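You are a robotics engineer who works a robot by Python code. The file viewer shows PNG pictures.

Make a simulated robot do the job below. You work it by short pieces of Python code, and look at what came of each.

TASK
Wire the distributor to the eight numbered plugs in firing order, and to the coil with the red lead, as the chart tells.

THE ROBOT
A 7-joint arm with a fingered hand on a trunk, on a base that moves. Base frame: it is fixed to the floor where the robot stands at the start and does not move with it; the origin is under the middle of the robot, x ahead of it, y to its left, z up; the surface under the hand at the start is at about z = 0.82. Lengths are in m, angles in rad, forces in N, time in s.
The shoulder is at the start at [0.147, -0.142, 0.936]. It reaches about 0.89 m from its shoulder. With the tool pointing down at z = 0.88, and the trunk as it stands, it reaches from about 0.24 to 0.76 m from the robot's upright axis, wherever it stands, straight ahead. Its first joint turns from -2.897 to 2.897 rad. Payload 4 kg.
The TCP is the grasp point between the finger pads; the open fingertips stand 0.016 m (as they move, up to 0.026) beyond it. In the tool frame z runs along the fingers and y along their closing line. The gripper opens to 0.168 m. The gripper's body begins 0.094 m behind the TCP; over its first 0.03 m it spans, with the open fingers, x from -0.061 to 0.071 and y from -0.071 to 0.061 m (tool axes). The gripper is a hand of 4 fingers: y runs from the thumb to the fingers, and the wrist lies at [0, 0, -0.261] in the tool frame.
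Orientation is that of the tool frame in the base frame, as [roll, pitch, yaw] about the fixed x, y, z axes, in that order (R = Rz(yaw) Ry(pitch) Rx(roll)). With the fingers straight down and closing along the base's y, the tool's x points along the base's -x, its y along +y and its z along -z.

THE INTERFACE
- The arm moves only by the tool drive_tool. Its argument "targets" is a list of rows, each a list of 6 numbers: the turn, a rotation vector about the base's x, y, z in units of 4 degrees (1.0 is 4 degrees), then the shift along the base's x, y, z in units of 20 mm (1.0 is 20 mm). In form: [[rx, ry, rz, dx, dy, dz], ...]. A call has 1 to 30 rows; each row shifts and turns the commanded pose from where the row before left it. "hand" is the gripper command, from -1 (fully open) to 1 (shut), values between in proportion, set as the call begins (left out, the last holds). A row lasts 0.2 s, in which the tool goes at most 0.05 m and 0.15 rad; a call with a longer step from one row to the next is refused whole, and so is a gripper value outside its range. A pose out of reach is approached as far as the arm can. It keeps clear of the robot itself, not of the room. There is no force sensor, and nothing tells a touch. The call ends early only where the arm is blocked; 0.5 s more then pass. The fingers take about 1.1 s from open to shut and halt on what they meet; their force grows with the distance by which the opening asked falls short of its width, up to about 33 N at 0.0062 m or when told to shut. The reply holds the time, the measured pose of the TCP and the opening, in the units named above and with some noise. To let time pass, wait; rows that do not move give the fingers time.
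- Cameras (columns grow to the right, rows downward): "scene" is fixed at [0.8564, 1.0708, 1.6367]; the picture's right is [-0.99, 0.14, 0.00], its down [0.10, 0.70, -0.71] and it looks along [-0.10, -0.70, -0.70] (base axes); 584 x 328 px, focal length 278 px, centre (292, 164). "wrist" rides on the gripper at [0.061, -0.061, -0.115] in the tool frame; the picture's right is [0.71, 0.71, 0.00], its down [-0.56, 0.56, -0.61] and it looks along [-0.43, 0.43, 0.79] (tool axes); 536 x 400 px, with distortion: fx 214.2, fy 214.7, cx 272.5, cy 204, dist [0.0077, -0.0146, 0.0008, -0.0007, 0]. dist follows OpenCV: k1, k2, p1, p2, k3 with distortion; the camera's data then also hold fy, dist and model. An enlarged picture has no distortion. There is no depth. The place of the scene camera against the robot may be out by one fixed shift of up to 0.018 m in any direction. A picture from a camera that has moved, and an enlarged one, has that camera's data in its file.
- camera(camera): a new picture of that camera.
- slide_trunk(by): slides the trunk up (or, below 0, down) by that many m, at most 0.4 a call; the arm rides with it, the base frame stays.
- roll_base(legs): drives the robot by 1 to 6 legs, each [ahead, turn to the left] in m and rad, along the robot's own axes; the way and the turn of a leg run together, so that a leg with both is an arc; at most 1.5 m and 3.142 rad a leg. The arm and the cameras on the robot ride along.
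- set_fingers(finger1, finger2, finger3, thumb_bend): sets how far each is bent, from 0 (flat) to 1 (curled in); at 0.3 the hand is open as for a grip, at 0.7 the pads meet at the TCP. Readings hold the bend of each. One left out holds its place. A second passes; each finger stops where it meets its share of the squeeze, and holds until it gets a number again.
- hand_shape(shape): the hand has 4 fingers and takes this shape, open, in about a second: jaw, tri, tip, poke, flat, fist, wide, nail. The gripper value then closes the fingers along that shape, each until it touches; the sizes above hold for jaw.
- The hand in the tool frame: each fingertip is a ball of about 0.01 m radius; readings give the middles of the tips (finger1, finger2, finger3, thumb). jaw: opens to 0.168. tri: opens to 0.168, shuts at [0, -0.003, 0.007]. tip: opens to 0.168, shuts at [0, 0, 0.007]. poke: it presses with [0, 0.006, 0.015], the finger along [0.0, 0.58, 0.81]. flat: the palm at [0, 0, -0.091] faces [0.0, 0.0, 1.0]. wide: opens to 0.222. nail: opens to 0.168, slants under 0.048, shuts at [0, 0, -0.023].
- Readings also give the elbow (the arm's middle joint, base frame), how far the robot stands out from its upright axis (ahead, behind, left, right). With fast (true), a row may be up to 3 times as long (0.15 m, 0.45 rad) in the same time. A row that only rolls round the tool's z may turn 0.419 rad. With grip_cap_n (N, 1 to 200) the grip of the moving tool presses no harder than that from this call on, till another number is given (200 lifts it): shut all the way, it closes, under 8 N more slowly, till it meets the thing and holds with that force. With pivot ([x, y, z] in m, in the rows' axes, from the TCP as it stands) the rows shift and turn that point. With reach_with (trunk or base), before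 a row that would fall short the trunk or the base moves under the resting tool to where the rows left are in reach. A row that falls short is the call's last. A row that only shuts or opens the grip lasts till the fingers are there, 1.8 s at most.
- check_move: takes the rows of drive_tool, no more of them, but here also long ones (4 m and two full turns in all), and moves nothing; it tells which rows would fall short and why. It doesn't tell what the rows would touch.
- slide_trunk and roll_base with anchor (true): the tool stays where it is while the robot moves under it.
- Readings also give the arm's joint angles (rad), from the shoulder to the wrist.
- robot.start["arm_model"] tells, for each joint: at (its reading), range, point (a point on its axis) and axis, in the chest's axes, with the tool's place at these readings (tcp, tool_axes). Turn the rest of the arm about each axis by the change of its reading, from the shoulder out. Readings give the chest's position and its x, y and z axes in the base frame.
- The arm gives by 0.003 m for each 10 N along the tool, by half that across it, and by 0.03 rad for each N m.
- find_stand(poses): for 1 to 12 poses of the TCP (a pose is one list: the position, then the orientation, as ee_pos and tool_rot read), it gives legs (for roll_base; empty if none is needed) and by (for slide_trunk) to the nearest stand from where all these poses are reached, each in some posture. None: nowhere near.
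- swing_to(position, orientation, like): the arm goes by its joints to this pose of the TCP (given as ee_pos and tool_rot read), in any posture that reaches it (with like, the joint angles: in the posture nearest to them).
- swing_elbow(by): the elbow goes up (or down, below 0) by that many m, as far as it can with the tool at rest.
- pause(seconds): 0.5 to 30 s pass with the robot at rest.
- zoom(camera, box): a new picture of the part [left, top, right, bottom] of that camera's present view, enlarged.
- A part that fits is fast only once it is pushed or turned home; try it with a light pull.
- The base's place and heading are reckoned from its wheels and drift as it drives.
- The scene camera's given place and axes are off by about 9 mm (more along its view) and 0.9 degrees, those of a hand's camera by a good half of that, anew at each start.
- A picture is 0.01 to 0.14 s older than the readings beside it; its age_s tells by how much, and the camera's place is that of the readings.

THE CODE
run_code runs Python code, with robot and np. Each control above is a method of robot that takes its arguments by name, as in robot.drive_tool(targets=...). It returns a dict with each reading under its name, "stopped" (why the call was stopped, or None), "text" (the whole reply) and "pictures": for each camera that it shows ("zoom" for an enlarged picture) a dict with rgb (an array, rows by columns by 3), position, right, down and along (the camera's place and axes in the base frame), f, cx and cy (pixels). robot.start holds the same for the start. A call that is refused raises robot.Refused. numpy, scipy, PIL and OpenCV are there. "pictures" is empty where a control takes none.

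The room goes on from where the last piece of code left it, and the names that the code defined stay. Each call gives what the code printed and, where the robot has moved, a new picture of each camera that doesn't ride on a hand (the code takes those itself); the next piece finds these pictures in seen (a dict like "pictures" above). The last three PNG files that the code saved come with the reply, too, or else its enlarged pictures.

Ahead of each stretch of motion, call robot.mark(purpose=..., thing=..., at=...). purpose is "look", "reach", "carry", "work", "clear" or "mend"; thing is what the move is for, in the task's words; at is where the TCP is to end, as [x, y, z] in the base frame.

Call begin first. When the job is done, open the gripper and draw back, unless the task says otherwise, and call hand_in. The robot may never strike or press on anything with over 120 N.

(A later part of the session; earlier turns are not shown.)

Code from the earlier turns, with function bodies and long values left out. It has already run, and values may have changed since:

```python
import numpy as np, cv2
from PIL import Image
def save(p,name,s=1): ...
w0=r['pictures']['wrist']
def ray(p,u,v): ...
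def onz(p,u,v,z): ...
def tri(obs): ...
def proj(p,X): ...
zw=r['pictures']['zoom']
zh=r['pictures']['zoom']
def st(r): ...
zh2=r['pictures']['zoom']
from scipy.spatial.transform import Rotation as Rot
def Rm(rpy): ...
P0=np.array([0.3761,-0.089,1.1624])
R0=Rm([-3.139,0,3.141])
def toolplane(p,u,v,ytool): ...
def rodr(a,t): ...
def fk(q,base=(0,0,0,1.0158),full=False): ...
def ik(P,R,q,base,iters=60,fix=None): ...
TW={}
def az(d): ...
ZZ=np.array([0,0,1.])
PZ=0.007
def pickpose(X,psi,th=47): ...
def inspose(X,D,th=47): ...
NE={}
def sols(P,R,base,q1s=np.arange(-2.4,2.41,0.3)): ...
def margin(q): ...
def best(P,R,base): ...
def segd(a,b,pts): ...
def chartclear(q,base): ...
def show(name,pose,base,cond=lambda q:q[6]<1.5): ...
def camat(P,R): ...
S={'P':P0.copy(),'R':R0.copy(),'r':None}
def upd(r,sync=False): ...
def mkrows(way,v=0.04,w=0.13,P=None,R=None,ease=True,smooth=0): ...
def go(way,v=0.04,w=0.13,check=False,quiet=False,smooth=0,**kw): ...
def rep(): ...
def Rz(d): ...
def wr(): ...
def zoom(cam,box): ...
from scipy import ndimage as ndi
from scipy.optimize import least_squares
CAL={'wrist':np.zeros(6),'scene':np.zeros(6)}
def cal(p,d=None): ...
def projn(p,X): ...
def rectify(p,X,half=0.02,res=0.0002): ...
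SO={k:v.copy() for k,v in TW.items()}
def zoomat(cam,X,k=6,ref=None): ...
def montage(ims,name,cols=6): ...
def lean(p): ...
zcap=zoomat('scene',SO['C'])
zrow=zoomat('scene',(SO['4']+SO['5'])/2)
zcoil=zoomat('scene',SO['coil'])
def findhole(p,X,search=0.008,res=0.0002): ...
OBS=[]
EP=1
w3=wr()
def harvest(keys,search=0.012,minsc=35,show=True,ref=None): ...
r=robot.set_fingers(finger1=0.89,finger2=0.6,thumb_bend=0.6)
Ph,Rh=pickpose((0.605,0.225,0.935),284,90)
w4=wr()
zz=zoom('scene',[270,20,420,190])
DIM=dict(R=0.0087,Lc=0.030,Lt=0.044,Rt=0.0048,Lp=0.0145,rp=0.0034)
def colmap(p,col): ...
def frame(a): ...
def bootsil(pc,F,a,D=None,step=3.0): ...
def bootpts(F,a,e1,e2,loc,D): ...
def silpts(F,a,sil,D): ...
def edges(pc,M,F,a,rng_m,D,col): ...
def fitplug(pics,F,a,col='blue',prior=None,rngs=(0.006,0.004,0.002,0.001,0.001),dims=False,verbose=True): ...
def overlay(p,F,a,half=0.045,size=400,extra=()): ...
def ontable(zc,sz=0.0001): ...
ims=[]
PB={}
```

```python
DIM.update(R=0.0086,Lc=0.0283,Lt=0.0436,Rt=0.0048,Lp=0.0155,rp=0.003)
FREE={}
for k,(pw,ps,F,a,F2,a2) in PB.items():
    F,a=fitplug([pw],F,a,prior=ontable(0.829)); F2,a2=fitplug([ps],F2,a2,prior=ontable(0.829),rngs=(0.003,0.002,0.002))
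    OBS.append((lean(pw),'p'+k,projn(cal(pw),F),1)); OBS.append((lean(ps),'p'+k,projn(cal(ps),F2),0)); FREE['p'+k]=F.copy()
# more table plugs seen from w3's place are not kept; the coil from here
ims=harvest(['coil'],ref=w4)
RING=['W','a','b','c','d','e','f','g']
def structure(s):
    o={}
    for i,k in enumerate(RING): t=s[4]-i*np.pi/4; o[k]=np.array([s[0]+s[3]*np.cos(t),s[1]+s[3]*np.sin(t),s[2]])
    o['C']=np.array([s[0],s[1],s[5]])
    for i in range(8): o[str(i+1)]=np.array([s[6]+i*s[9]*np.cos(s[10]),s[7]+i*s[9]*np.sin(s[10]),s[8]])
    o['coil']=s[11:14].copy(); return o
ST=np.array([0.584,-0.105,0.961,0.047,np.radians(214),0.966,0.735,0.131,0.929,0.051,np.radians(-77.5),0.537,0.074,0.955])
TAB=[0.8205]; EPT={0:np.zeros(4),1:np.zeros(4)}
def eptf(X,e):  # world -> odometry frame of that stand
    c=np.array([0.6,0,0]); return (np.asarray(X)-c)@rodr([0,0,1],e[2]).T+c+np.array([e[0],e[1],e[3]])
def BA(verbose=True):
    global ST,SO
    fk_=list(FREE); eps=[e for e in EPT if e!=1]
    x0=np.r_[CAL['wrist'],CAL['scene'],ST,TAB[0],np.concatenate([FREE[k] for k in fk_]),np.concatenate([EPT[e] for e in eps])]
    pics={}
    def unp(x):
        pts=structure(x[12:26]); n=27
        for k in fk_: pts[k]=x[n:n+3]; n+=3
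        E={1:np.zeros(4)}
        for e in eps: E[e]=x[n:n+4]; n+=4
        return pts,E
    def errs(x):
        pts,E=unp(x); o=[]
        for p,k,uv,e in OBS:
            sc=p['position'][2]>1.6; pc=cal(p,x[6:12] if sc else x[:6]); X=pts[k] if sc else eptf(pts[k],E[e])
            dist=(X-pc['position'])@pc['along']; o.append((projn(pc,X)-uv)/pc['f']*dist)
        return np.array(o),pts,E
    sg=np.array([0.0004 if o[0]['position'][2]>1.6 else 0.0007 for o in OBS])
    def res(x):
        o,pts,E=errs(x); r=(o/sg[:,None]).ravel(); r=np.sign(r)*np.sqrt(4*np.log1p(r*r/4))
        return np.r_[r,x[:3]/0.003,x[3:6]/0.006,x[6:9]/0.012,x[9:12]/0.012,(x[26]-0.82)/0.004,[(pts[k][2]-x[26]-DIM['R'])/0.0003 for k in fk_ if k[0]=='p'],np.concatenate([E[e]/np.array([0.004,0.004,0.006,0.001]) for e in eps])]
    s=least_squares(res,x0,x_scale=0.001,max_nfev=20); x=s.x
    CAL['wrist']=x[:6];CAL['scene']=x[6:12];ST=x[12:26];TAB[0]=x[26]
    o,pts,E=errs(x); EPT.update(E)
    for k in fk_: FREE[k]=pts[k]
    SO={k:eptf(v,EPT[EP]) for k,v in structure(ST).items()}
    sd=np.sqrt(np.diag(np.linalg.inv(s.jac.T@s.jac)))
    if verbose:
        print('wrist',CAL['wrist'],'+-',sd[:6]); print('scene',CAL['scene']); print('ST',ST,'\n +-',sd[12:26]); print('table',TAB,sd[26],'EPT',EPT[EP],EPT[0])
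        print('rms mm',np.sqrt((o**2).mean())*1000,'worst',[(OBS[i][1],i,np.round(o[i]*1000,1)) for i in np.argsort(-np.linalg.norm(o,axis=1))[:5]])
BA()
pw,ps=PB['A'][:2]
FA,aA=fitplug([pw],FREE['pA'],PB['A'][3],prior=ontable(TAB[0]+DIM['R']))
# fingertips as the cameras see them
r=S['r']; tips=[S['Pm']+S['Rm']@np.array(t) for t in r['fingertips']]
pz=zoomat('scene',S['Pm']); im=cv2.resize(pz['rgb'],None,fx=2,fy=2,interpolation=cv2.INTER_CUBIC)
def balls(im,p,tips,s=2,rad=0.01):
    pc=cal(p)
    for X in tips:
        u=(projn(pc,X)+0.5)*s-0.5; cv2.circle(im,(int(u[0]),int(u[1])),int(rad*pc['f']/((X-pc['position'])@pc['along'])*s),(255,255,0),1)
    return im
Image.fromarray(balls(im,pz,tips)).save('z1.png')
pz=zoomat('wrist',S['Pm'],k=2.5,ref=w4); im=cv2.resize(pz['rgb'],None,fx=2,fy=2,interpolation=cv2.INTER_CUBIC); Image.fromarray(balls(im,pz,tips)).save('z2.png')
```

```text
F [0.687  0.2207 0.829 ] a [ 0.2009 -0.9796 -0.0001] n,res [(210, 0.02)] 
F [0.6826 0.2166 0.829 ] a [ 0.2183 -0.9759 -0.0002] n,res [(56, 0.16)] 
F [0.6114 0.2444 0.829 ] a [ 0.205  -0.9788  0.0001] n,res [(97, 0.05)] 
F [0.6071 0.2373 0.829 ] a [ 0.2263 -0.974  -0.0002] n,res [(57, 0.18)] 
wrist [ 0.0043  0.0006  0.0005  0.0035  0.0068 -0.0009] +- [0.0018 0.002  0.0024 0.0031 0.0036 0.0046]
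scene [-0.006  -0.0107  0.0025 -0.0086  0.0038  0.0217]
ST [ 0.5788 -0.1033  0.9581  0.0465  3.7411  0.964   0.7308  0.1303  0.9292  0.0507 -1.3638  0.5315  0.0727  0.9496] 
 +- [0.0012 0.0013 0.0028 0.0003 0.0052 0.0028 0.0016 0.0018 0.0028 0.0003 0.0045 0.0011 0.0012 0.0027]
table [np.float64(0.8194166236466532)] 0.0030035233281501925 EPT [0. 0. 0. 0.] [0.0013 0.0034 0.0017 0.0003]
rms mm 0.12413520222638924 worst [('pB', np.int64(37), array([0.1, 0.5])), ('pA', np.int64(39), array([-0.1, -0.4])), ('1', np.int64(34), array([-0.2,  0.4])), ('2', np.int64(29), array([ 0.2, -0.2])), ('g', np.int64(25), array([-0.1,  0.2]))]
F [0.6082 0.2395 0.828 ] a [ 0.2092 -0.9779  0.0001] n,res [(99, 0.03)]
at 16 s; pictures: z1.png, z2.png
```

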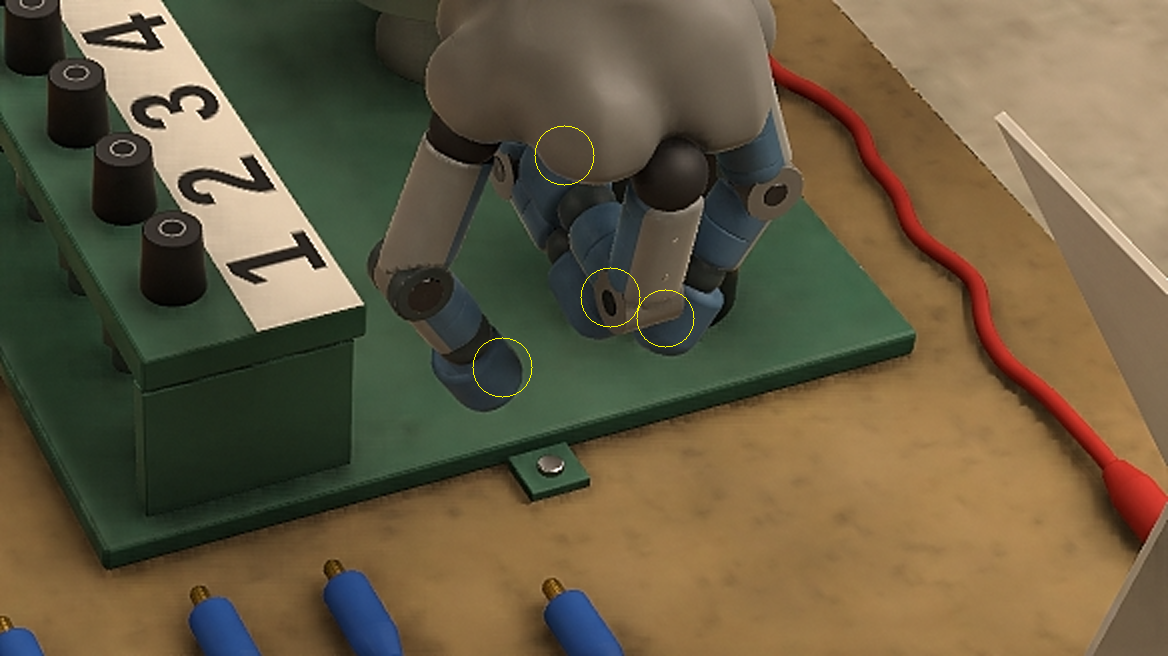

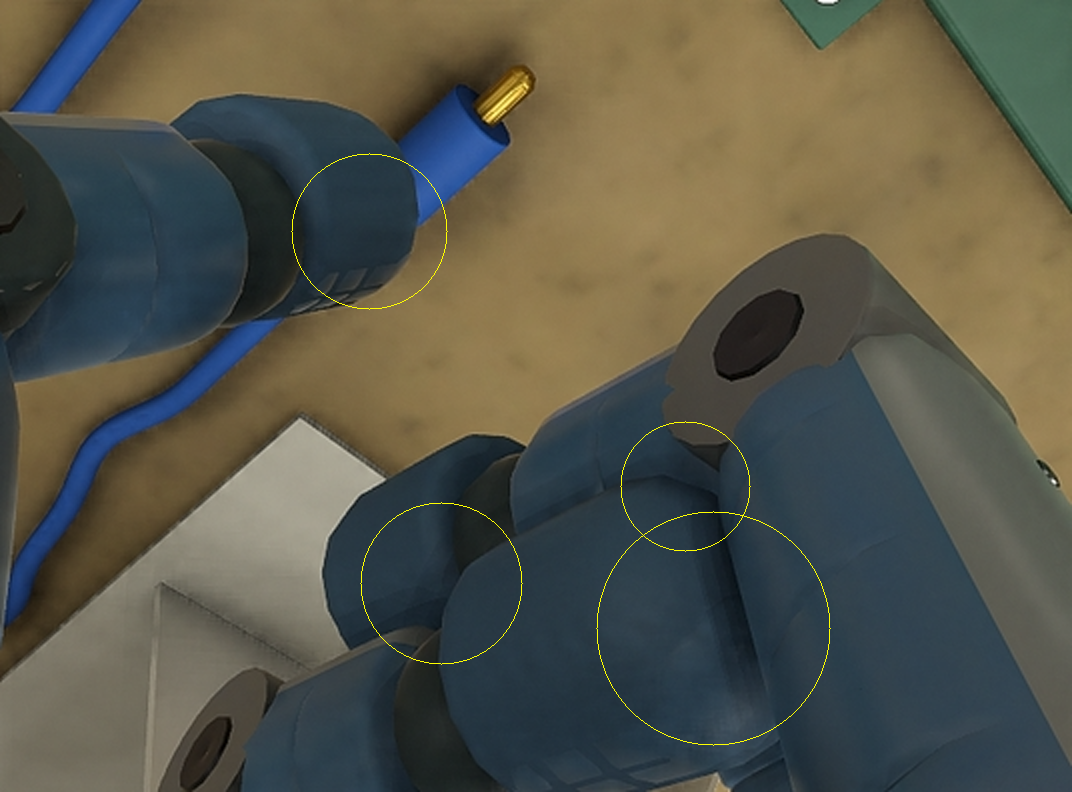

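```python
pzs=zoomat('scene',S['Pm'])
W0=lean(w0); ZH=lean(zh); PN,RN=S['Pm'].copy(),S['Rm'].copy()
def h2(u,v): return np.array([(u+0.5)/2-0.5,(v+0.5)/2-0.5])
FD={'1':np.array([1,0,0.]),'2':np.array([0,1,0.]),'3':np.array([-1,0,0.]),'t':np.array([0,-1,0.])}
X_,Y_=np.array([1,0,0.]),np.array([0,1,0.])
KOBS=[]
def kw(state,f,side,uv): KOBS.append((W0,P0,R0,0,state,f,side,h2(*uv)))
def ks(state,f,side,uv): KOBS.append((ZH,P0,R0,0,state,f,side,h2(*uv)))
def kn(state,f,side,uv): KOBS.append((lean(pzs),PN,RN,1,state,f,side,h2(*uv)))
kw('o','t',X_,(170,261));kw('o','1',-Y_,(826,265));kw('o','3',-Y_,(312,625))
ks('o','3',Y_,(314,306));ks('o','1',Y_,(674,280));ks('o','2',-X_,(527,355))
kw('57','1',-Y_,(704,319));kw('57','3',-Y_,(352,579));ks('57','3',Y_,(351,324));ks('57','1',Y_,(630,303))
kw('71','1',-Y_,(654,349));kw('73','3',-Y_,(376,560));ks('73','3',Y_,(378,327));ks('71','1',Y_,(607,309))
kw('60','1',-Y_,(725,307));kw('97','3',-Y_,(401,543));ks('97','3',Y_,(408,322));ks('60','1',Y_,(639,300))
kw('50','t',X_,(195,268));ks('50','2',-X_,(523,360))
kw('60','t',X_,(286,305));kw('87','1',-Y_,(622,373));kw('100','3',-Y_,(399,543))
kn('60','t',-X_,(424,296));kn('60','2',-X_,(773,195));kn('100','3',-Y_,(609,300));kn('87','1',-Y_,(501,168))
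KS={'o':[0.076,-0.053],'57':[0.059,-0.046],'71':[0.049,-0.044],'73':[0.047,-0.044],'60':[0.062,-0.046],'97':[0.036,-0.044],'50':[0.07,-0.05],'87':[0.04,-0.044],'100':[0.036,-0.044]}
KW=[0.012]; HOBS=[]
def BA(verbose=True):
    global ST,SO
    fk_=list(FREE); eps=[e for e in EPT if e!=1]; kk=list(KS)
    x0=np.r_[CAL['wrist'],CAL['scene'],ST,TAB[0],np.concatenate([FREE[k] for k in fk_]),np.concatenate([EPT[e] for e in eps]),np.concatenate([KS[k] for k in kk]),KW[0]]
    def prep(p):
        C=np.column_stack([p['right'],p['down'],p['along']]); U,_,Vt=np.linalg.svd(C); return U@Vt
    AO=[(o[0],o[2]) for o in OBS]+[(o[0],o[7]) for o in KOBS]
    Cs=np.array([prep(p) for p,_ in AO]); Os=np.array([p['position'] for p,_ in AO]); isS=Os[:,2]>1.6
    nn=[]
    for (p,uv),C in zip(AO,Cs):
        d=C.T@ray(p,*uv)[1]; d0=np.linalg.solve(np.column_stack([p['right'],p['down'],p['along']]),ray(p,*uv)[1]); nn.append(d0[:2]/d0[2])
    nn=np.array(nn)
    def unp(x):
        pts=structure(x[12:26]); n=27
        for k in fk_: pts[k]=x[n:n+3]; n+=3
        E={1:np.zeros(4)}
        for e in eps: E[e]=x[n:n+4]; n+=4
        K={}
        for k in kk: K[k]=x[n:n+2]; n+=2
        return pts,E,K,x[n]
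    def inv(X,e): c=np.array([0.6,0,0]); return (X-c-np.array([e[0],e[1],e[3]]))@rodr([0,0,1],e[2])+c
    def errs(x):
        pts,E,K,w=unp(x); Xs=[]
        for i,(p,k,uv,e) in enumerate(OBS): Xs.append(pts[k] if (isS[i] or e==1) else eptf(pts[k],E[e]))
        for p,P,R,e,s_,f,side,uv in KOBS:
            X=P+R@(FD[f]*K[s_][0]+ZZ*K[s_][1]+side*w); Xs.append(inv(X,E[e]) if p['position'][2]>1.6 else X)
        c=np.einsum('nij,ni->nj',Cs,np.array(Xs)-Os)
        for m,d in ((isS,x[6:12]),(~isS,x[:6])): c[m]=(c[m]-d[:3])@Rot.from_rotvec(d[3:]).as_matrix()
        return c[:,:2]-nn*c[:,2:3],pts,E,K,w
    sg=np.r_[[0.0004 if o[0]['position'][2]>1.6 else 0.0007 for o in OBS],[0.001 if o[0]['position'][2]>1.6 else 0.0005 for o in KOBS]]
    def res(x):
        o,pts,E,K,w=errs(x); r=(o/sg[:,None]).ravel(); r=np.sign(r)*np.sqrt(4*np.log1p(r*r/4))
        return np.r_[r,x[:3]/0.004,x[3:6]/0.008,x[6:9]/0.012,x[9:12]/0.015,(x[26]-0.82)/0.004,[(pts[k][2]-x[26]-DIM['R'])/0.0003 for k in fk_ if k[0]=='p'],np.concatenate([E[e]/np.array([0.004,0.004,0.006,0.001]) for e in eps]),
           (np.linalg.norm(K['o']-[0.094,0.007])-np.linalg.norm(K['97']-[-0.0234,-0.0433]))/0.0007,(np.linalg.norm(K['60']-[0.031,0.007])-np.linalg.norm(K['100']-[-0.0227,-0.055]))/0.0007]
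    s=least_squares(res,x0,x_scale=0.001,max_nfev=25); x=s.x
    CAL['wrist']=x[:6];CAL['scene']=x[6:12];ST=x[12:26];TAB[0]=x[26]
    o,pts,E,K,w=errs(x); EPT.update(E); KS.update(K); KW[0]=w
    for k in fk_: FREE[k]=pts[k]
    SO={k:eptf(v,EPT[EP]) for k,v in structure(ST).items()}
    sd=np.sqrt(np.diag(np.linalg.inv(s.jac.T@s.jac))); names=[o_[1] for o_ in OBS]+[o_[4]+'/'+o_[5] for o_ in KOBS]
    if verbose:
        print('wrist',CAL['wrist'],'+-',sd[:6]); print('scene',CAL['scene']); print('ST',ST,'\n +-',sd[12:26]); print('table',TAB,sd[26],'EPT',EPT[EP],EPT[0])
        print('rms mm',np.sqrt((o**2).mean())*1000,'worst',[(names[i],int(i),np.round(o[i]*1000,1)) for i in np.argsort(-np.linalg.norm(o,axis=1))[:6]])
BA(); print(KS,KW)
FA,aA=fitplug([pw],FREE['pA'],PB['A'][3],prior=ontable(TAB[0]+DIM['R']))
im=cv2.resize(pz['rgb'],None,fx=2,fy=2,interpolation=cv2.INTER_CUBIC); Image.fromarray(balls(im,pz,tips)).resize((536,400)).save('z2.png')
```

```text
wrist [ 0.0068 -0.0008  0.005   0.0033  0.0044 -0.0056] +- [0.0003 0.0006 0.001  0.0016 0.0016 0.0024]
scene [-0.0004 -0.014   0.0098 -0.0105  0.0013  0.0219]
ST [ 0.5775 -0.1015  0.9573  0.0462  3.7424  0.9632  0.728   0.1306  0.9292  0.0503 -1.3616  0.5301  0.073   0.9489] 
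 +- [0.0007 0.0007 0.0011 0.0002 0.004  0.0012 0.0007 0.0008 0.0011 0.0002 0.003  0.0006 0.0008 0.0011]
table [np.float64(0.8190605090995398)] 0.0013256813695068303 EPT [0. 0. 0. 0.] [0.0007 0.0037 0.0027 0.0003]
rms mm 0.19807226113184953 worst [('o/2', 46, array([-0.2,  0.9])), ('60/2', 65, array([ 0.7, -0.2])), ('60/t', 64, array([ 0.3, -0.7])), ('73/3', 53, array([ 0. , -0.7])), ('pB', 37, array([0.2, 0.5])), ('o/3', 44, array([-0.5,  0.3]))]
{'o': array([ 0.0765, -0.0497]), '57': array([ 0.0592, -0.0418]), '71': array([ 0.0491, -0.0402]), '73': array([ 0.0478, -0.0404]), '60': array([ 0.0627, -0.0427]), '97': array([ 0.0355, -0.0409]), '50': array([ 0.0742, -0.0478]), '87': array([ 0.0413, -0.0402]), '100': array([ 0.0349, -0.0414])} [np.float64(0.010326805966270523)]
F [0.6069 0.2381 0.8276] a [ 0.2038 -0.979   0.0003] n,res [(98, 0.13)]
at 16 s; pictures: z2.png
```

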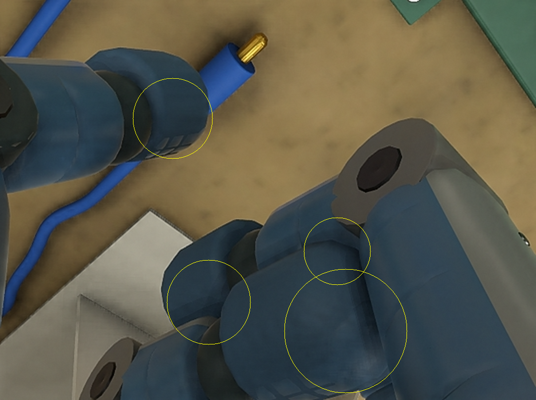

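```python
def hdg(a): return np.degrees(np.arctan2(a[1],a[0]))%360
def tipsW():
    return [S['Pm']+S['Rm']@np.array(t) for t in S['r']['fingertips']]
X=FA-0.021*aA; X[2]=TAB[0]+0.0128
Pp,Rp=pickpose(X,hdg(aA),90)
robot.mark(purpose='reach',thing='first blue lead, near plug',at=[float(x) for x in Pp])
go([(Pp+[0,0,0.035],Rp,0.03),(Pp,Rp,0.012)],smooth=1)
w5=wr(); pw5=zoomat('wrist',X,k=3,ref=w5); ps5=zoomat('scene',X)
F,a=fitplug([pw5,ps5],FA,aA,rngs=(0.003,0.002,0.001))
print('in tool',S['Rm'].T@(F-S['Pm']),S['Rm'].T@a, tipsW())
montage([balls(pw5['rgb'].copy(),pw5,tipsW(),1),balls(ps5['rgb'].copy(),ps5,tipsW(),1),overlay(pw5,F,a)],'z1.png',3)
```

```text
t 18.0 pos [0.6036 0.2582 0.8404] err mm [ 1.  -0.5  1.5] deg [-0.28  0.21  0.49] q [ 0.53 -1.41  0.76  1.53  0.    0.85 -2.47] base [0.1215 0.0003 0.002  1.0993] bend [0.87, 0.6, 1.0, 0.6]
F [0.6052 0.2371 0.8279] a [ 0.2329 -0.971   0.0548] n,res [(113, 0.06), (43, 1.0)] 
in tool [0.0209 0.0028 0.0126] [ 0.9985 -0.0214 -0.0509] [array([0.6009, 0.2736, 0.8646]), array([0.5729, 0.2512, 0.8339]), array([0.6084, 0.236 , 0.8953]), array([0.6328, 0.2645, 0.8334])]
at 18 s; pictures: scene, z1.png
```

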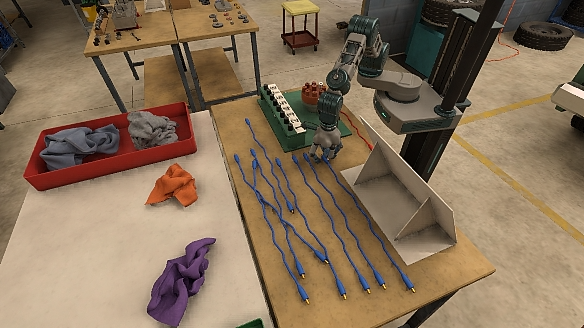

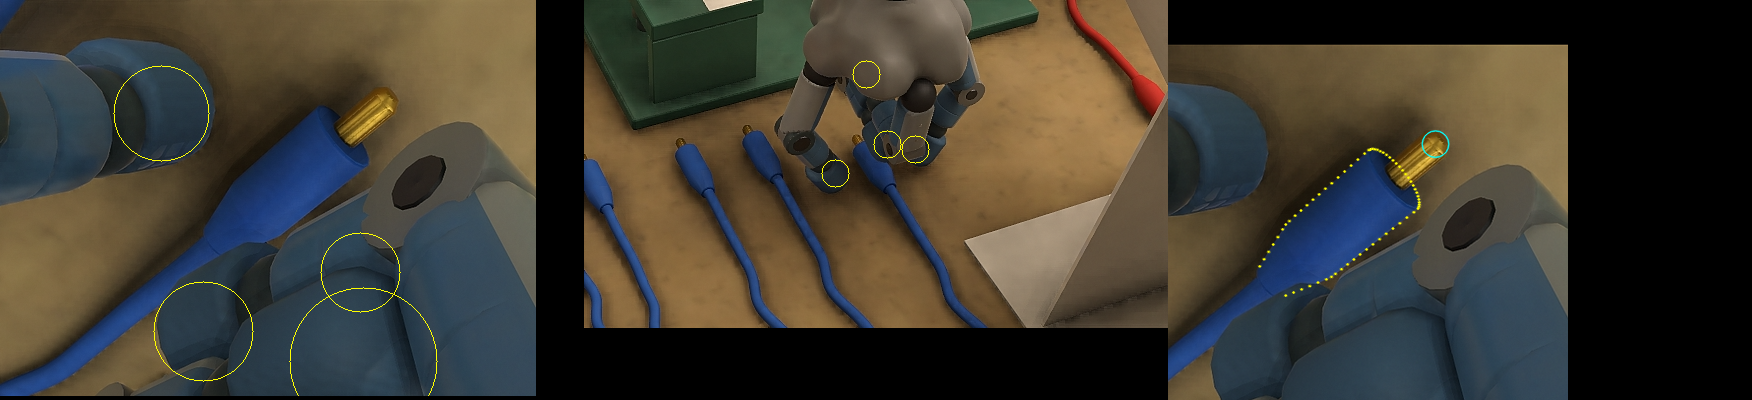

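```python
go([(S['P']+[0,0,-0.002]+0.0015*S['R'][:,1],S['R'])])
r=robot.set_fingers(finger2=0.69,thumb_bend=0.69); upd(r); st(r)
w5=wr(); pw5=zoomat('wrist',X,k=3,ref=w5); ps5=zoomat('scene',X)
F,a=fitplug([pw5],F,a,rngs=(0.003,0.002,0.001),prior=ontable(0.8277,0.001))
print('in tool',S['Rm'].T@(F-S['Pm']),S['Rm'].T@a, tipsW())
montage([balls(pw5['rgb'].copy(),pw5,tipsW(),1),balls(ps5['rgb'].copy(),ps5,tipsW(),1),overlay(pw5,F,a)],'z1.png',3)
```

```text
t 18.6 pos [0.6029 0.2585 0.8399] err mm [1.8 0.1 3. ] deg [-0.28  0.21  0.49] q [ 0.53 -1.42  0.76  1.54  0.    0.84 -2.47] base [0.1215 0.0003 0.002  1.0993] bend [0.87, 0.6, 1.0, 0.6]
t 19.9 stopped None pos [0.6021, 0.2591, 0.8405] rot [3.137, -0.003, -1.364] gap 0.0191 bend [0.87, 0.64, 1.0, 0.67] 
 tips [[-0.0155, -0.0005, -0.0243], [-0.0004, 0.0192, 0.0108], [0.0229, 0.0003, -0.0548], [0.0001, -0.0124, 0.0039]] 
 q [0.548, -1.433, 0.77, 1.518, -0.002, 0.86, -2.461] base [0.1215, 0.0003, 0.002] chest [0.1175, -0.0007, 1.0993]
F [0.6004 0.2369 0.8286] a [ 0.1644 -0.9864  0.0001] n,res [(69, 0.09)] 
in tool [0.0214 0.0062 0.012 ] [0.9991 0.0416 0.0031] [array([0.5995, 0.2745, 0.8648]), array([0.5832, 0.2555, 0.8298]), array([0.6067, 0.2368, 0.8954]), array([0.6142, 0.2615, 0.8365])]
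at 20 s; pictures: scene, z1.png
```

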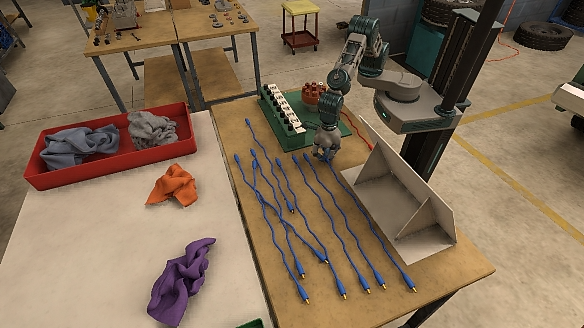

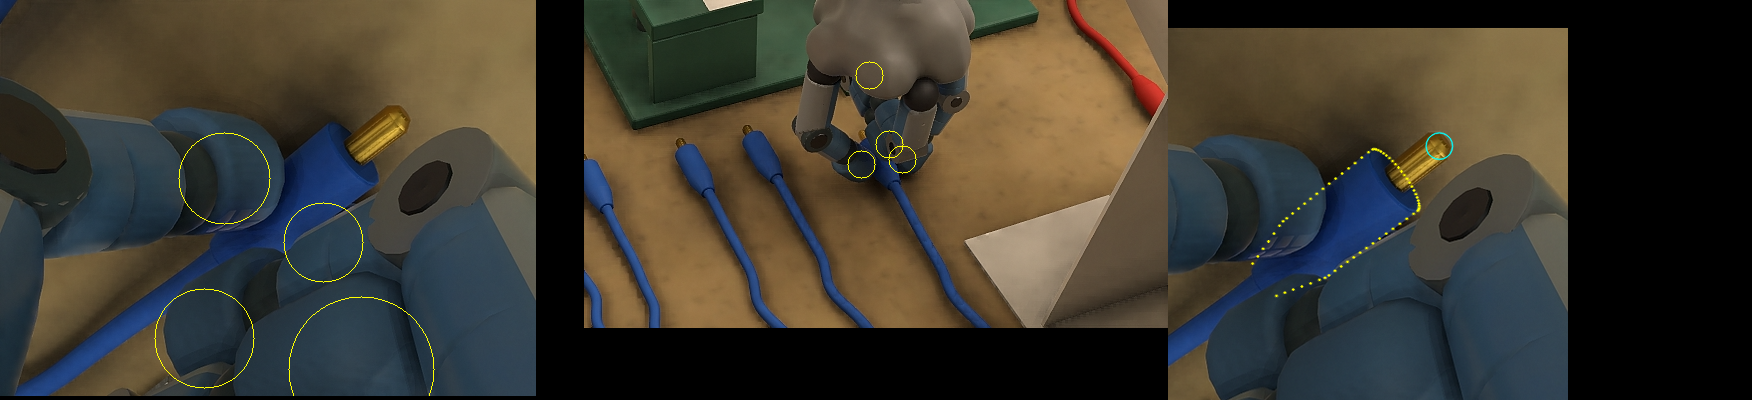

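```python
def inhand(F0=None,a0=None,col='blue',scene=False,k=3,rngs=(0.006,0.004,0.002,0.001,0.001),ysig=0.001):
    Pm,Rm_=S['Pm'],S['Rm']; t=np.array(S['r']['fingertips']); mid=(t[1]+t[3])/2
    Fw=Pm+Rm_@F0; aw=Rm_@a0; pics=[zoomat('wrist',Fw-0.004*aw,k=k)]
    if scene: pics.append(zoomat('scene',Fw))
    def prior(F,a):
        f=Rm_.T@(F-Pm); aa=Rm_.T@a; c=f+aa*((mid-f)@aa)
        return np.array([(c[1]-mid[1])/ysig,aa[1]/0.05])
    F,a=fitplug(pics,Fw,aw,col,prior,rngs)
    f=Rm_.T@(F-Pm); aa=Rm_.T@a; s=(f-mid)@aa; c=f-s*aa
    print('in tool F',f,'a',aa,'theta',round(np.degrees(np.arctan2(aa[0],aa[2])),1),'s',round(s,4),'off',np.round((c-mid)*1000,1),'tips',t[1],t[3])
    return f,aa,[overlay(p,F,a) for p in pics],pics
XS=np.array([0.585,0.212,TAB[0]+0.013]); PSI=217
Ps,Rs=pickpose(XS,PSI,90)
robot.mark(purpose='carry',thing='first blue lead, near plug, to where it can be gripped aslant',at=[float(x) for x in Ps])
Pmid,Rmid=pickpose(XS+[0.003,0.008,0.018],PSI+10,90)
go([(S['P']+[0,0,0.02],S['R'],0.015),(Pmid,Rmid)],smooth=1)
f,aa,ims,_=inhand(np.array([0.0214,0.004,0.011]),np.array([1,0,0.]),scene=True); montage(ims,'z1.png')
```

```text
t 22.4 pos [0.5891 0.2209 0.8576] err mm [1.1 0.9 0.5] deg [ 0.19 -0.3   0.25] q [ 0.64 -1.49  0.65  1.66  0.    0.83 -1.54] base [0.1215 0.0003 0.002  1.0961] bend [0.87, 0.71, 1.0, 0.7]
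F [0.5602 0.1841 0.845 ] a [-0.6757 -0.7311 -0.0949] n,res [(0, 9.0), (0, 9.0)] 
in tool F [ 0.0467 -0.0038  0.0123] a [0.996  0.     0.0889] theta 84.9 s 0.0472 off [ 0.   0.  -0.2] tips [-0.0003  0.0049  0.0079] [-0.0004 -0.0125  0.0088]
at 22 s; pictures: scene, z1.png
```

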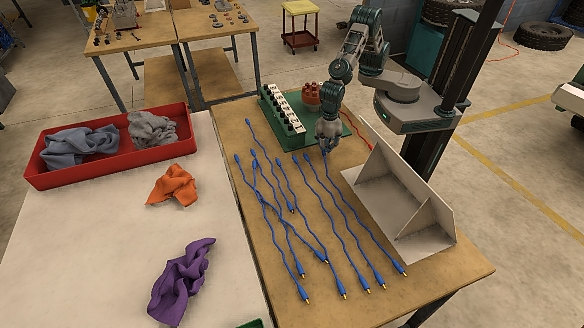

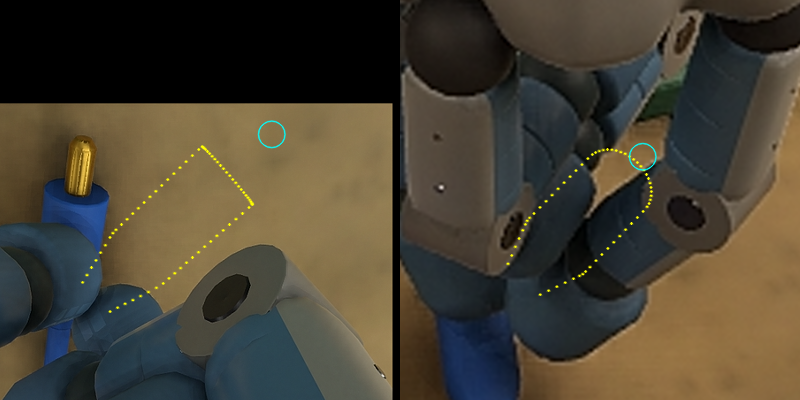

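```python
w6=wr(); save(w6,'z1.png',2)
ps=zoomat('scene',S['Pm']); im=cv2.resize(ps['rgb'],None,fx=2,fy=2,interpolation=cv2.INTER_CUBIC); Image.fromarray(balls(im,ps,tipsW())).save('z2.png')
# the earlier side view of the fingers with the reported tips drawn in
im=cv2.resize(zh2['rgb'],None,fx=2,fy=2,interpolation=cv2.INTER_CUBIC)
c=np.array([0.6,0,0]); e=EPT[0]
T=[(P0+R0@np.array(t)-c-np.array([e[0],e[1],e[3]]))@rodr([0,0,1],e[2])+c for t in [[0.0081,-0.0002,0.0025],[0.0003,0.0515,0.0069],[-0.0048,0.0004,0.0008],[-0.0004,-0.0523,0.0074]]]
A=balls(im,zh2,T)[130:560,300:700]
im=cv2.resize(zh['rgb'],None,fx=2,fy=2,interpolation=cv2.INTER_CUBIC)
T=[(P0+R0@np.array(t)-c-np.array([e[0],e[1],e[3]]))@rodr([0,0,1],e[2])+c for t in [[0.0935,0,0.007],[0,0.0935,0.007],[-0.0935,0,0.007],[0,-0.0935,0.007]]]
B=balls(im,zh,T)[130:560,200:730]
montage([cv2.resize(A,None,fx=1.5,fy=1.5),cv2.resize(B,None,fx=1.5,fy=1.5)],'z3.png')
```

```text
at 22 s; pictures: z1.png, z2.png, z3.png
```

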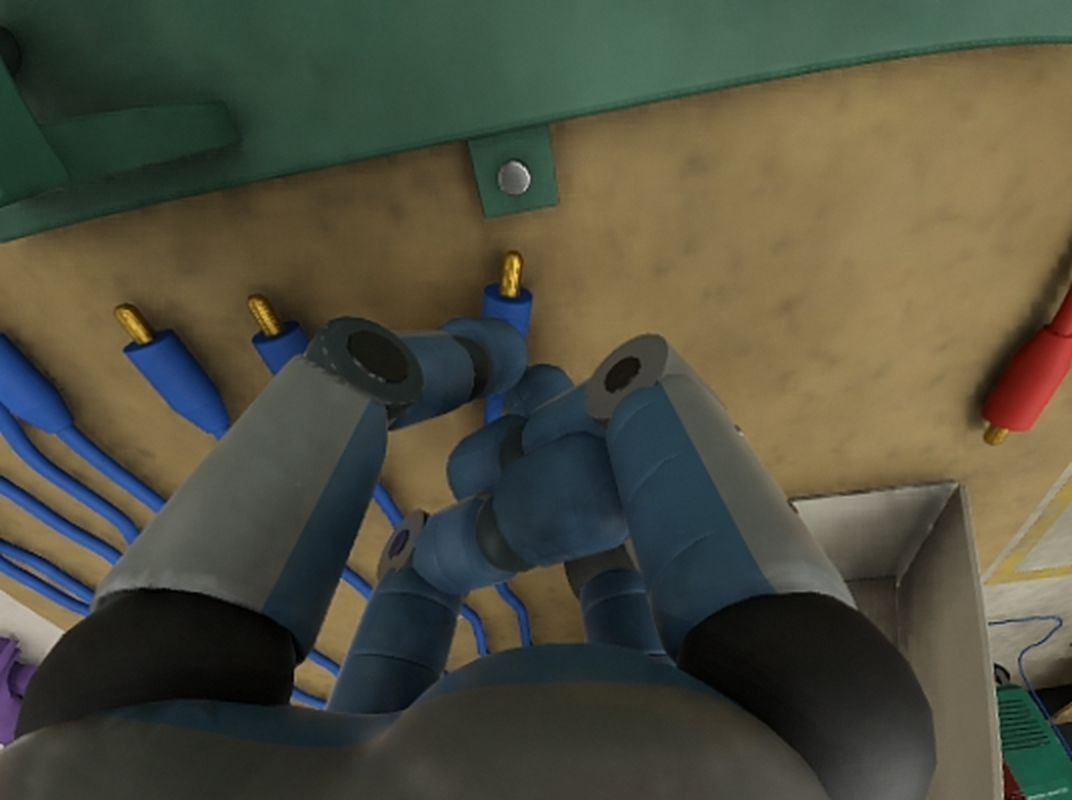

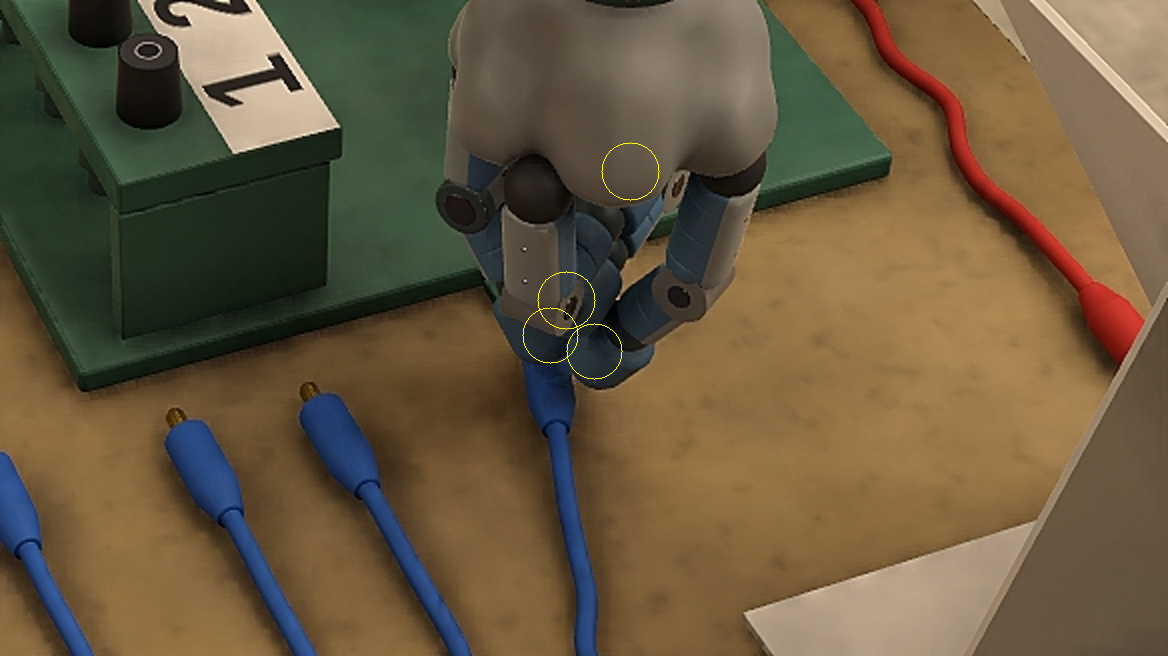

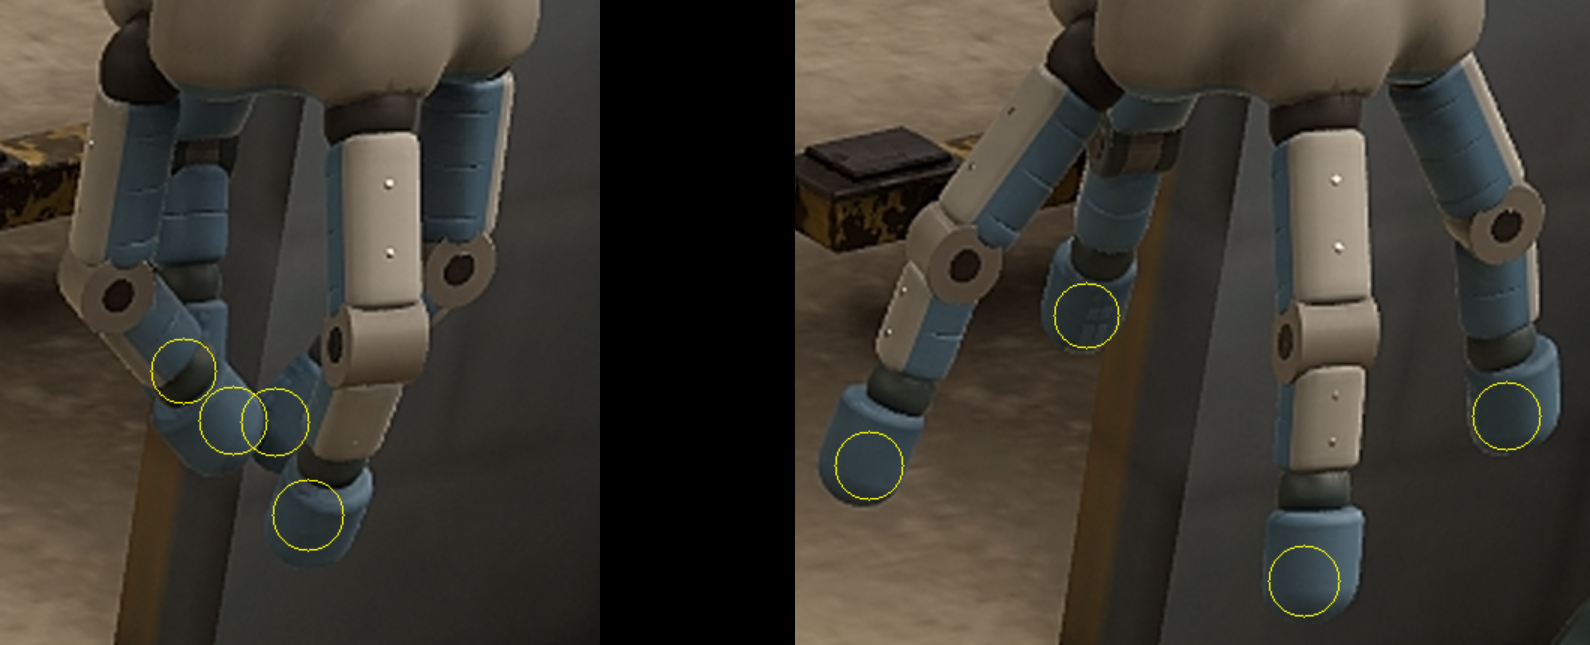

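```python
F0=onz(cal(w6),508/2,291/2,TAB[0]+DIM['R'])
robot.mark(purpose='mend',thing='first blue lead, grip its plug again',at=[0.595,0.23,0.837])
r=robot.set_fingers(finger2=0.61,thumb_bend=0.61); upd(r); st(r)
pw=zoomat('wrist',F0,k=3)
FA,aA=fitplug([pw],F0,az(270),prior=ontable(TAB[0]+DIM['R'])); print(hdg(aA)); o1=overlay(pw,FA,aA)
X=FA-0.019*aA; X[2]=TAB[0]+0.0095
Pp,Rp=pickpose(X,hdg(aA),90); print(Pp)
montage([o1],'z1.png')
```

```text
t 23.7 stopped None pos [0.5889, 0.2209, 0.8575] rot [-3.141, 0.004, -2.315] gap 0.0302 bend [0.87, 0.61, 1.0, 0.61] 
 tips [[-0.0155, -0.0005, -0.0243], [-0.0003, 0.0275, 0.0066], [0.0229, 0.0003, -0.0548], [-0.0004, -0.0299, 0.0067]] 
 q [0.635, -1.492, 0.648, 1.665, 0.002, 0.827, -1.541] base [0.1215, 0.0003, 0.002] chest [0.1174, -0.0002, 1.0961]
F [0.5941 0.1957 0.8276] a [-0.1364 -0.9906  0.0011] n,res [(94, 0.12)] 
262.1581511020248
[0.5967 0.2146 0.8356]
at 24 s; pictures: scene, z1.png
```

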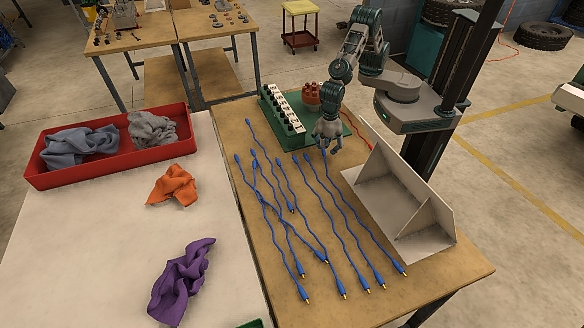

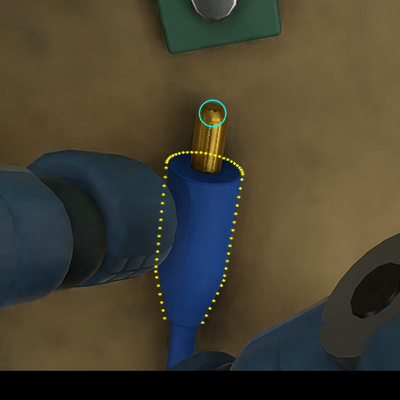

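```python
go([(np.r_[Pp[:2],0.853],Rp),(Pp,Rp,0.008)])
r=robot.pause(seconds=0.5); upd(r); rep(); print(r['fingertips'],tipsW())
pw=zoomat('wrist',X,k=3); ps=zoomat('scene',X)
F,a=fitplug([pw],FA,aA,rngs=(0.003,0.002,0.001),prior=ontable(TAB[0]+DIM['R'])); print('in tool',S['Rm'].T@(F-S['Pm']),S['Rm'].T@a)
montage([balls(pw['rgb'].copy(),pw,tipsW(),1),cv2.resize(balls(ps['rgb'].copy(),ps,tipsW(),1)[64:264,192:392],None,fx=2,fy=2),overlay(pw,F,a)],'z1.png',3)
```

```text
t 25.5 pos [0.5973 0.2168 0.8364] err mm [0.6 2.2 0.8] deg [0.12 0.02 0.1 ] q [ 0.62 -1.45  0.7   1.66 -0.    0.78 -2.17] base [0.1215 0.0003 0.002  1.0962] bend [0.87, 0.61, 1.0, 0.61]
t 26.0 pos [0.5977 0.2147 0.8373] err mm [1.  0.1 1.7] deg [ 0.22 -0.07 -0.19] q [ 0.62 -1.45  0.7   1.66 -0.    0.78 -2.17] base [0.1215 0.0003 0.002  1.0962] bend [0.87, 0.61, 1.0, 0.61]
[[-0.0155, -0.0005, -0.0243], [0.0004, 0.0284, 0.006], [0.0229, 0.0003, -0.0548], [0.0, -0.0284, 0.0075]] [array([0.6003, 0.2299, 0.8617]), array([0.5695, 0.2183, 0.8313]), array([0.5941, 0.1919, 0.892 ]), array([0.6258, 0.2108, 0.8298])]
F [0.5959 0.1972 0.8276] a [-0.1259 -0.992   0.0007] n,res [(110, 0.06)] 
in tool [ 0.0176 -0.0006  0.0096] [ 0.9999 -0.014  -0.0047]
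at 26 s; pictures: scene, z1.png
```

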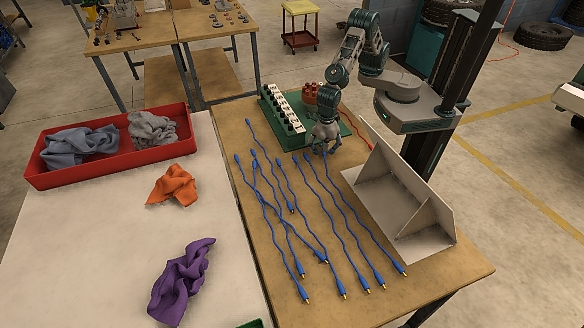

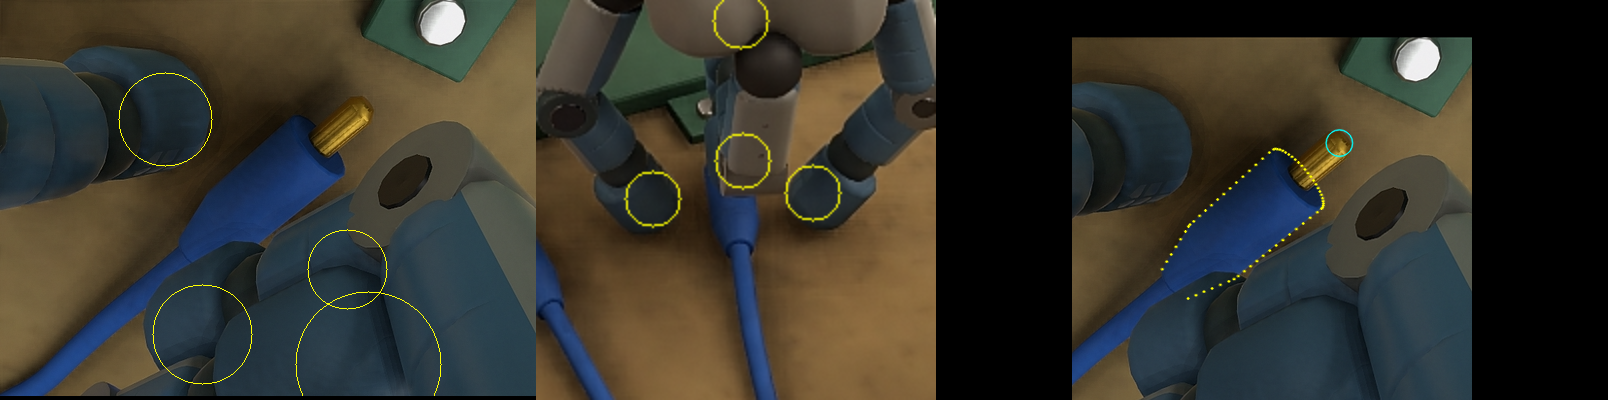

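```python
go([(S['P']+[0,0,-0.002],S['R'])]); print(S['r']['fingertips'])
r=robot.set_fingers(finger2=0.672,thumb_bend=0.672); upd(r); st(r); print(tipsW())
f,aa,ims,_=inhand(np.array([0.0176,0.0,0.009]),np.array([1,0,0.]))
ps=zoomat('scene',X); ims.append(cv2.resize(balls(ps['rgb'].copy(),ps,tipsW(),1)[64:264,192:392],None,fx=2,fy=2))
go([(S['P']+[0,0,0.012],S['R'],0.006)])
f,aa,im2,_=inhand(f,aa); ims+=im2
ps=zoomat('scene',X); ims.append(cv2.resize(balls(ps['rgb'].copy(),ps,tipsW(),1)[64:264,192:392],None,fx=2,fy=2))
montage(ims,'z1.png',4)
```

```text
t 26.7 pos [0.5978 0.2147 0.8373] err mm [1.1 0.1 3.7] deg [ 0.16 -0.11  0.04] q [ 0.62 -1.45  0.7   1.66 -0.    0.78 -2.17] base [0.1215 0.0003 0.002  1.0962] bend [0.87, 0.61, 1.0, 0.61]
[[-0.0155, -0.0005, -0.0243], [0.0004, 0.0284, 0.006], [0.0229, 0.0003, -0.0548], [0.0, -0.0284, 0.0075]]
t 27.7 stopped None pos [0.6007, 0.215, 0.8384] rot [-3.132, 0.004, -1.711] gap 0.025 bend [0.87, 0.65, 1.0, 0.67] 
 tips [[-0.0155, -0.0005, -0.0243], [0.0, 0.0198, 0.0069], [0.0229, 0.0003, -0.0548], [0.0001, -0.0173, 0.0069]] 
 q [0.627, -1.457, 0.693, 1.663, 0.009, 0.775, -2.176] base [0.1215, 0.0003, 0.002] chest [0.1172, -0.0005, 1.0962]
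[array([0.6031, 0.2302, 0.8628]), array([0.5812, 0.2178, 0.8313]), array([0.5967, 0.1922, 0.8931]), array([0.6179, 0.2125, 0.8317])]
F [0.5943 0.1979 0.8249] a [-0.1139 -0.9921  0.0517] n,res [(98, 0.05)] 
in tool F [0.0179 0.004  0.0134] a [ 0.9981 -0.0264 -0.0554] theta 93.2 s 0.0174 off [0.5 3.2 7.4] tips [0.     0.0198 0.0069] [ 0.0001 -0.0173  0.0069]
t 28.8 pos [0.5981 0.2159 0.8468] err mm [1.4 1.3 1.2] deg [ 0.13  0.07 -0.08] q [ 0.62 -1.45  0.68  1.66 -0.    0.8  -2.17] base [0.1214 0.0003 0.002  1.0961] bend [0.87, 0.65, 1.0, 0.68]
F [0.5966 0.2014 0.8269] a [-0.0629 -0.9866  0.1507] n,res [(80, 0.08)] 
in tool F [ 0.0146 -0.0005  0.0199] a [ 0.9855 -0.0733 -0.1528] theta 98.8 s 0.0127 off [ 2.1 -1.4 14.3] tips [0.     0.0198 0.0069] [ 0.     -0.0161  0.0081]
at 29 s; pictures: scene, z1.png
```

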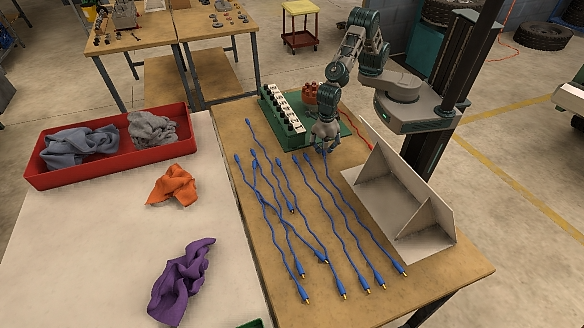

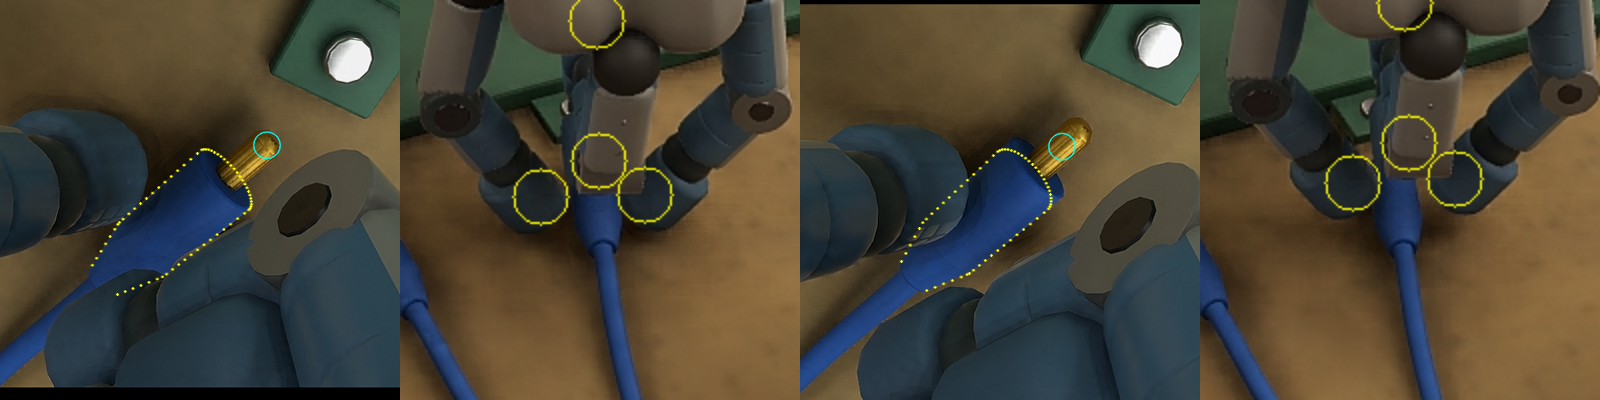

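```python
r=robot.set_fingers(finger2=0.63,thumb_bend=0.63); upd(r); st(r)
pw=zoomat('wrist',X,k=3)
FA,aA=fitplug([pw],FA,aA,prior=ontable(TAB[0]+DIM['R']),rngs=(0.004,0.003,0.002,0.001,0.001))
X=FA-0.019*aA; X[2]=0.8368-PZ
Pp,Rp=pickpose(X,hdg(aA),90)
go([(Pp-[0.001,0.0005,0],Rp,0.006)]); print(S['r']['fingertips'])
r=robot.set_fingers(finger2=0.70,thumb_bend=0.70); upd(r); st(r); print(tipsW())
f,aa,ims,_=inhand(np.array([0.019,0.0,0.010]),np.array([1,0,0.]))
def sview(X=None):
    ps=zoomat('scene',S['Pm'] if X is None else X); return cv2.resize(ps['rgb'][64:264,192:392],None,fx=2,fy=2,interpolation=cv2.INTER_CUBIC)
ims.append(sview())
go([(S['P']+[0,0,0.012],S['R'],0.006)])
f,aa,im2,_=inhand(f,aa); ims+=im2; ims.append(sview())
montage(ims,'z1.png',4)
```

```text
t 29.7 stopped None pos [0.5981, 0.2157, 0.8466] rot [3.14, 0.0, -1.709] gap 0.0275 bend [0.87, 0.63, 1.0, 0.63] 
 tips [[-0.0155, -0.0005, -0.0243], [-0.0008, 0.0237, 0.0081], [0.0229, 0.0003, -0.0548], [-0.0001, -0.024, 0.0074]] 
 q [0.621, -1.449, 0.675, 1.662, -0.003, 0.805, -2.173] base [0.1215, 0.0003, 0.002] chest [0.1174, -0.0002, 1.0961]
F [0.5963 0.1966 0.8275] a [-0.1261 -0.992   0.0017] n,res [(125, 0.11)] 
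t 30.6 pos [0.5986 0.2151 0.837 ] err mm [0.9 0.2 0.2] deg [ 0.07  0.08 -0.1 ] q [ 0.66 -1.49  0.72  1.62 -0.    0.8  -2.18] base [0.1215 0.0003 0.002  1.1014] bend [0.87, 0.63, 1.0, 0.63]
[[-0.0155, -0.0005, -0.0243], [-0.0008, 0.0237, 0.0081], [0.0229, 0.0003, -0.0548], [-0.0001, -0.024, 0.0074]]
t 31.5 stopped None pos [0.5988, 0.2163, 0.8393] rot [-3.139, 0.002, -1.701] gap 0.025 bend [0.87, 0.66, 1.0, 0.7] 
 tips [[-0.0155, -0.0005, -0.0243], [-0.0003, 0.017, 0.0098], [0.0229, 0.0003, -0.0548], [0.001, -0.0152, 0.0089]] 
 q [0.663, -1.494, 0.719, 1.618, 0.002, 0.801, -2.182] base [0.1215, 0.0003, 0.002] chest [0.1171, -0.0009, 1.1014]
[array([0.6012, 0.2316, 0.8636]), array([0.582 , 0.2188, 0.8295]), array([0.5954, 0.1935, 0.8941]), array([0.6138, 0.2133, 0.8304])]
F [0.5947 0.1962 0.8261] a [-0.1165 -0.9929  0.0237] n,res [(86, 0.05)] 
in tool F [0.0205 0.0015 0.0132] a [ 0.9996 -0.0134 -0.0257] theta 91.5 s 0.02 off [0.1 0.8 4.4] tips [-0.0003  0.017   0.0098] [ 0.001  -0.0152  0.0089]
t 32.7 pos [0.5986 0.2157 0.8491] err mm [0.9 0.8 0.3] deg [ 0.07  0.08 -0.16] q [ 0.66 -1.49  0.7   1.62 -0.    0.83 -2.18] base [0.1215 0.0003 0.002  1.1014] bend [0.87, 0.66, 1.0, 0.7]
F [0.5945 0.195  0.8369] a [-0.1025 -0.9932  0.0553] n,res [(74, 0.02)] 
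in tool F [0.0211 0.0014 0.0122] a [ 0.9981 -0.0262 -0.0564] theta 93.2 s 0.0207 off [0.3 1.7 3.9] tips [0.0003 0.0158 0.0091] [ 0.     -0.0154  0.0098]
at 33 s; pictures: scene, z1.png
```

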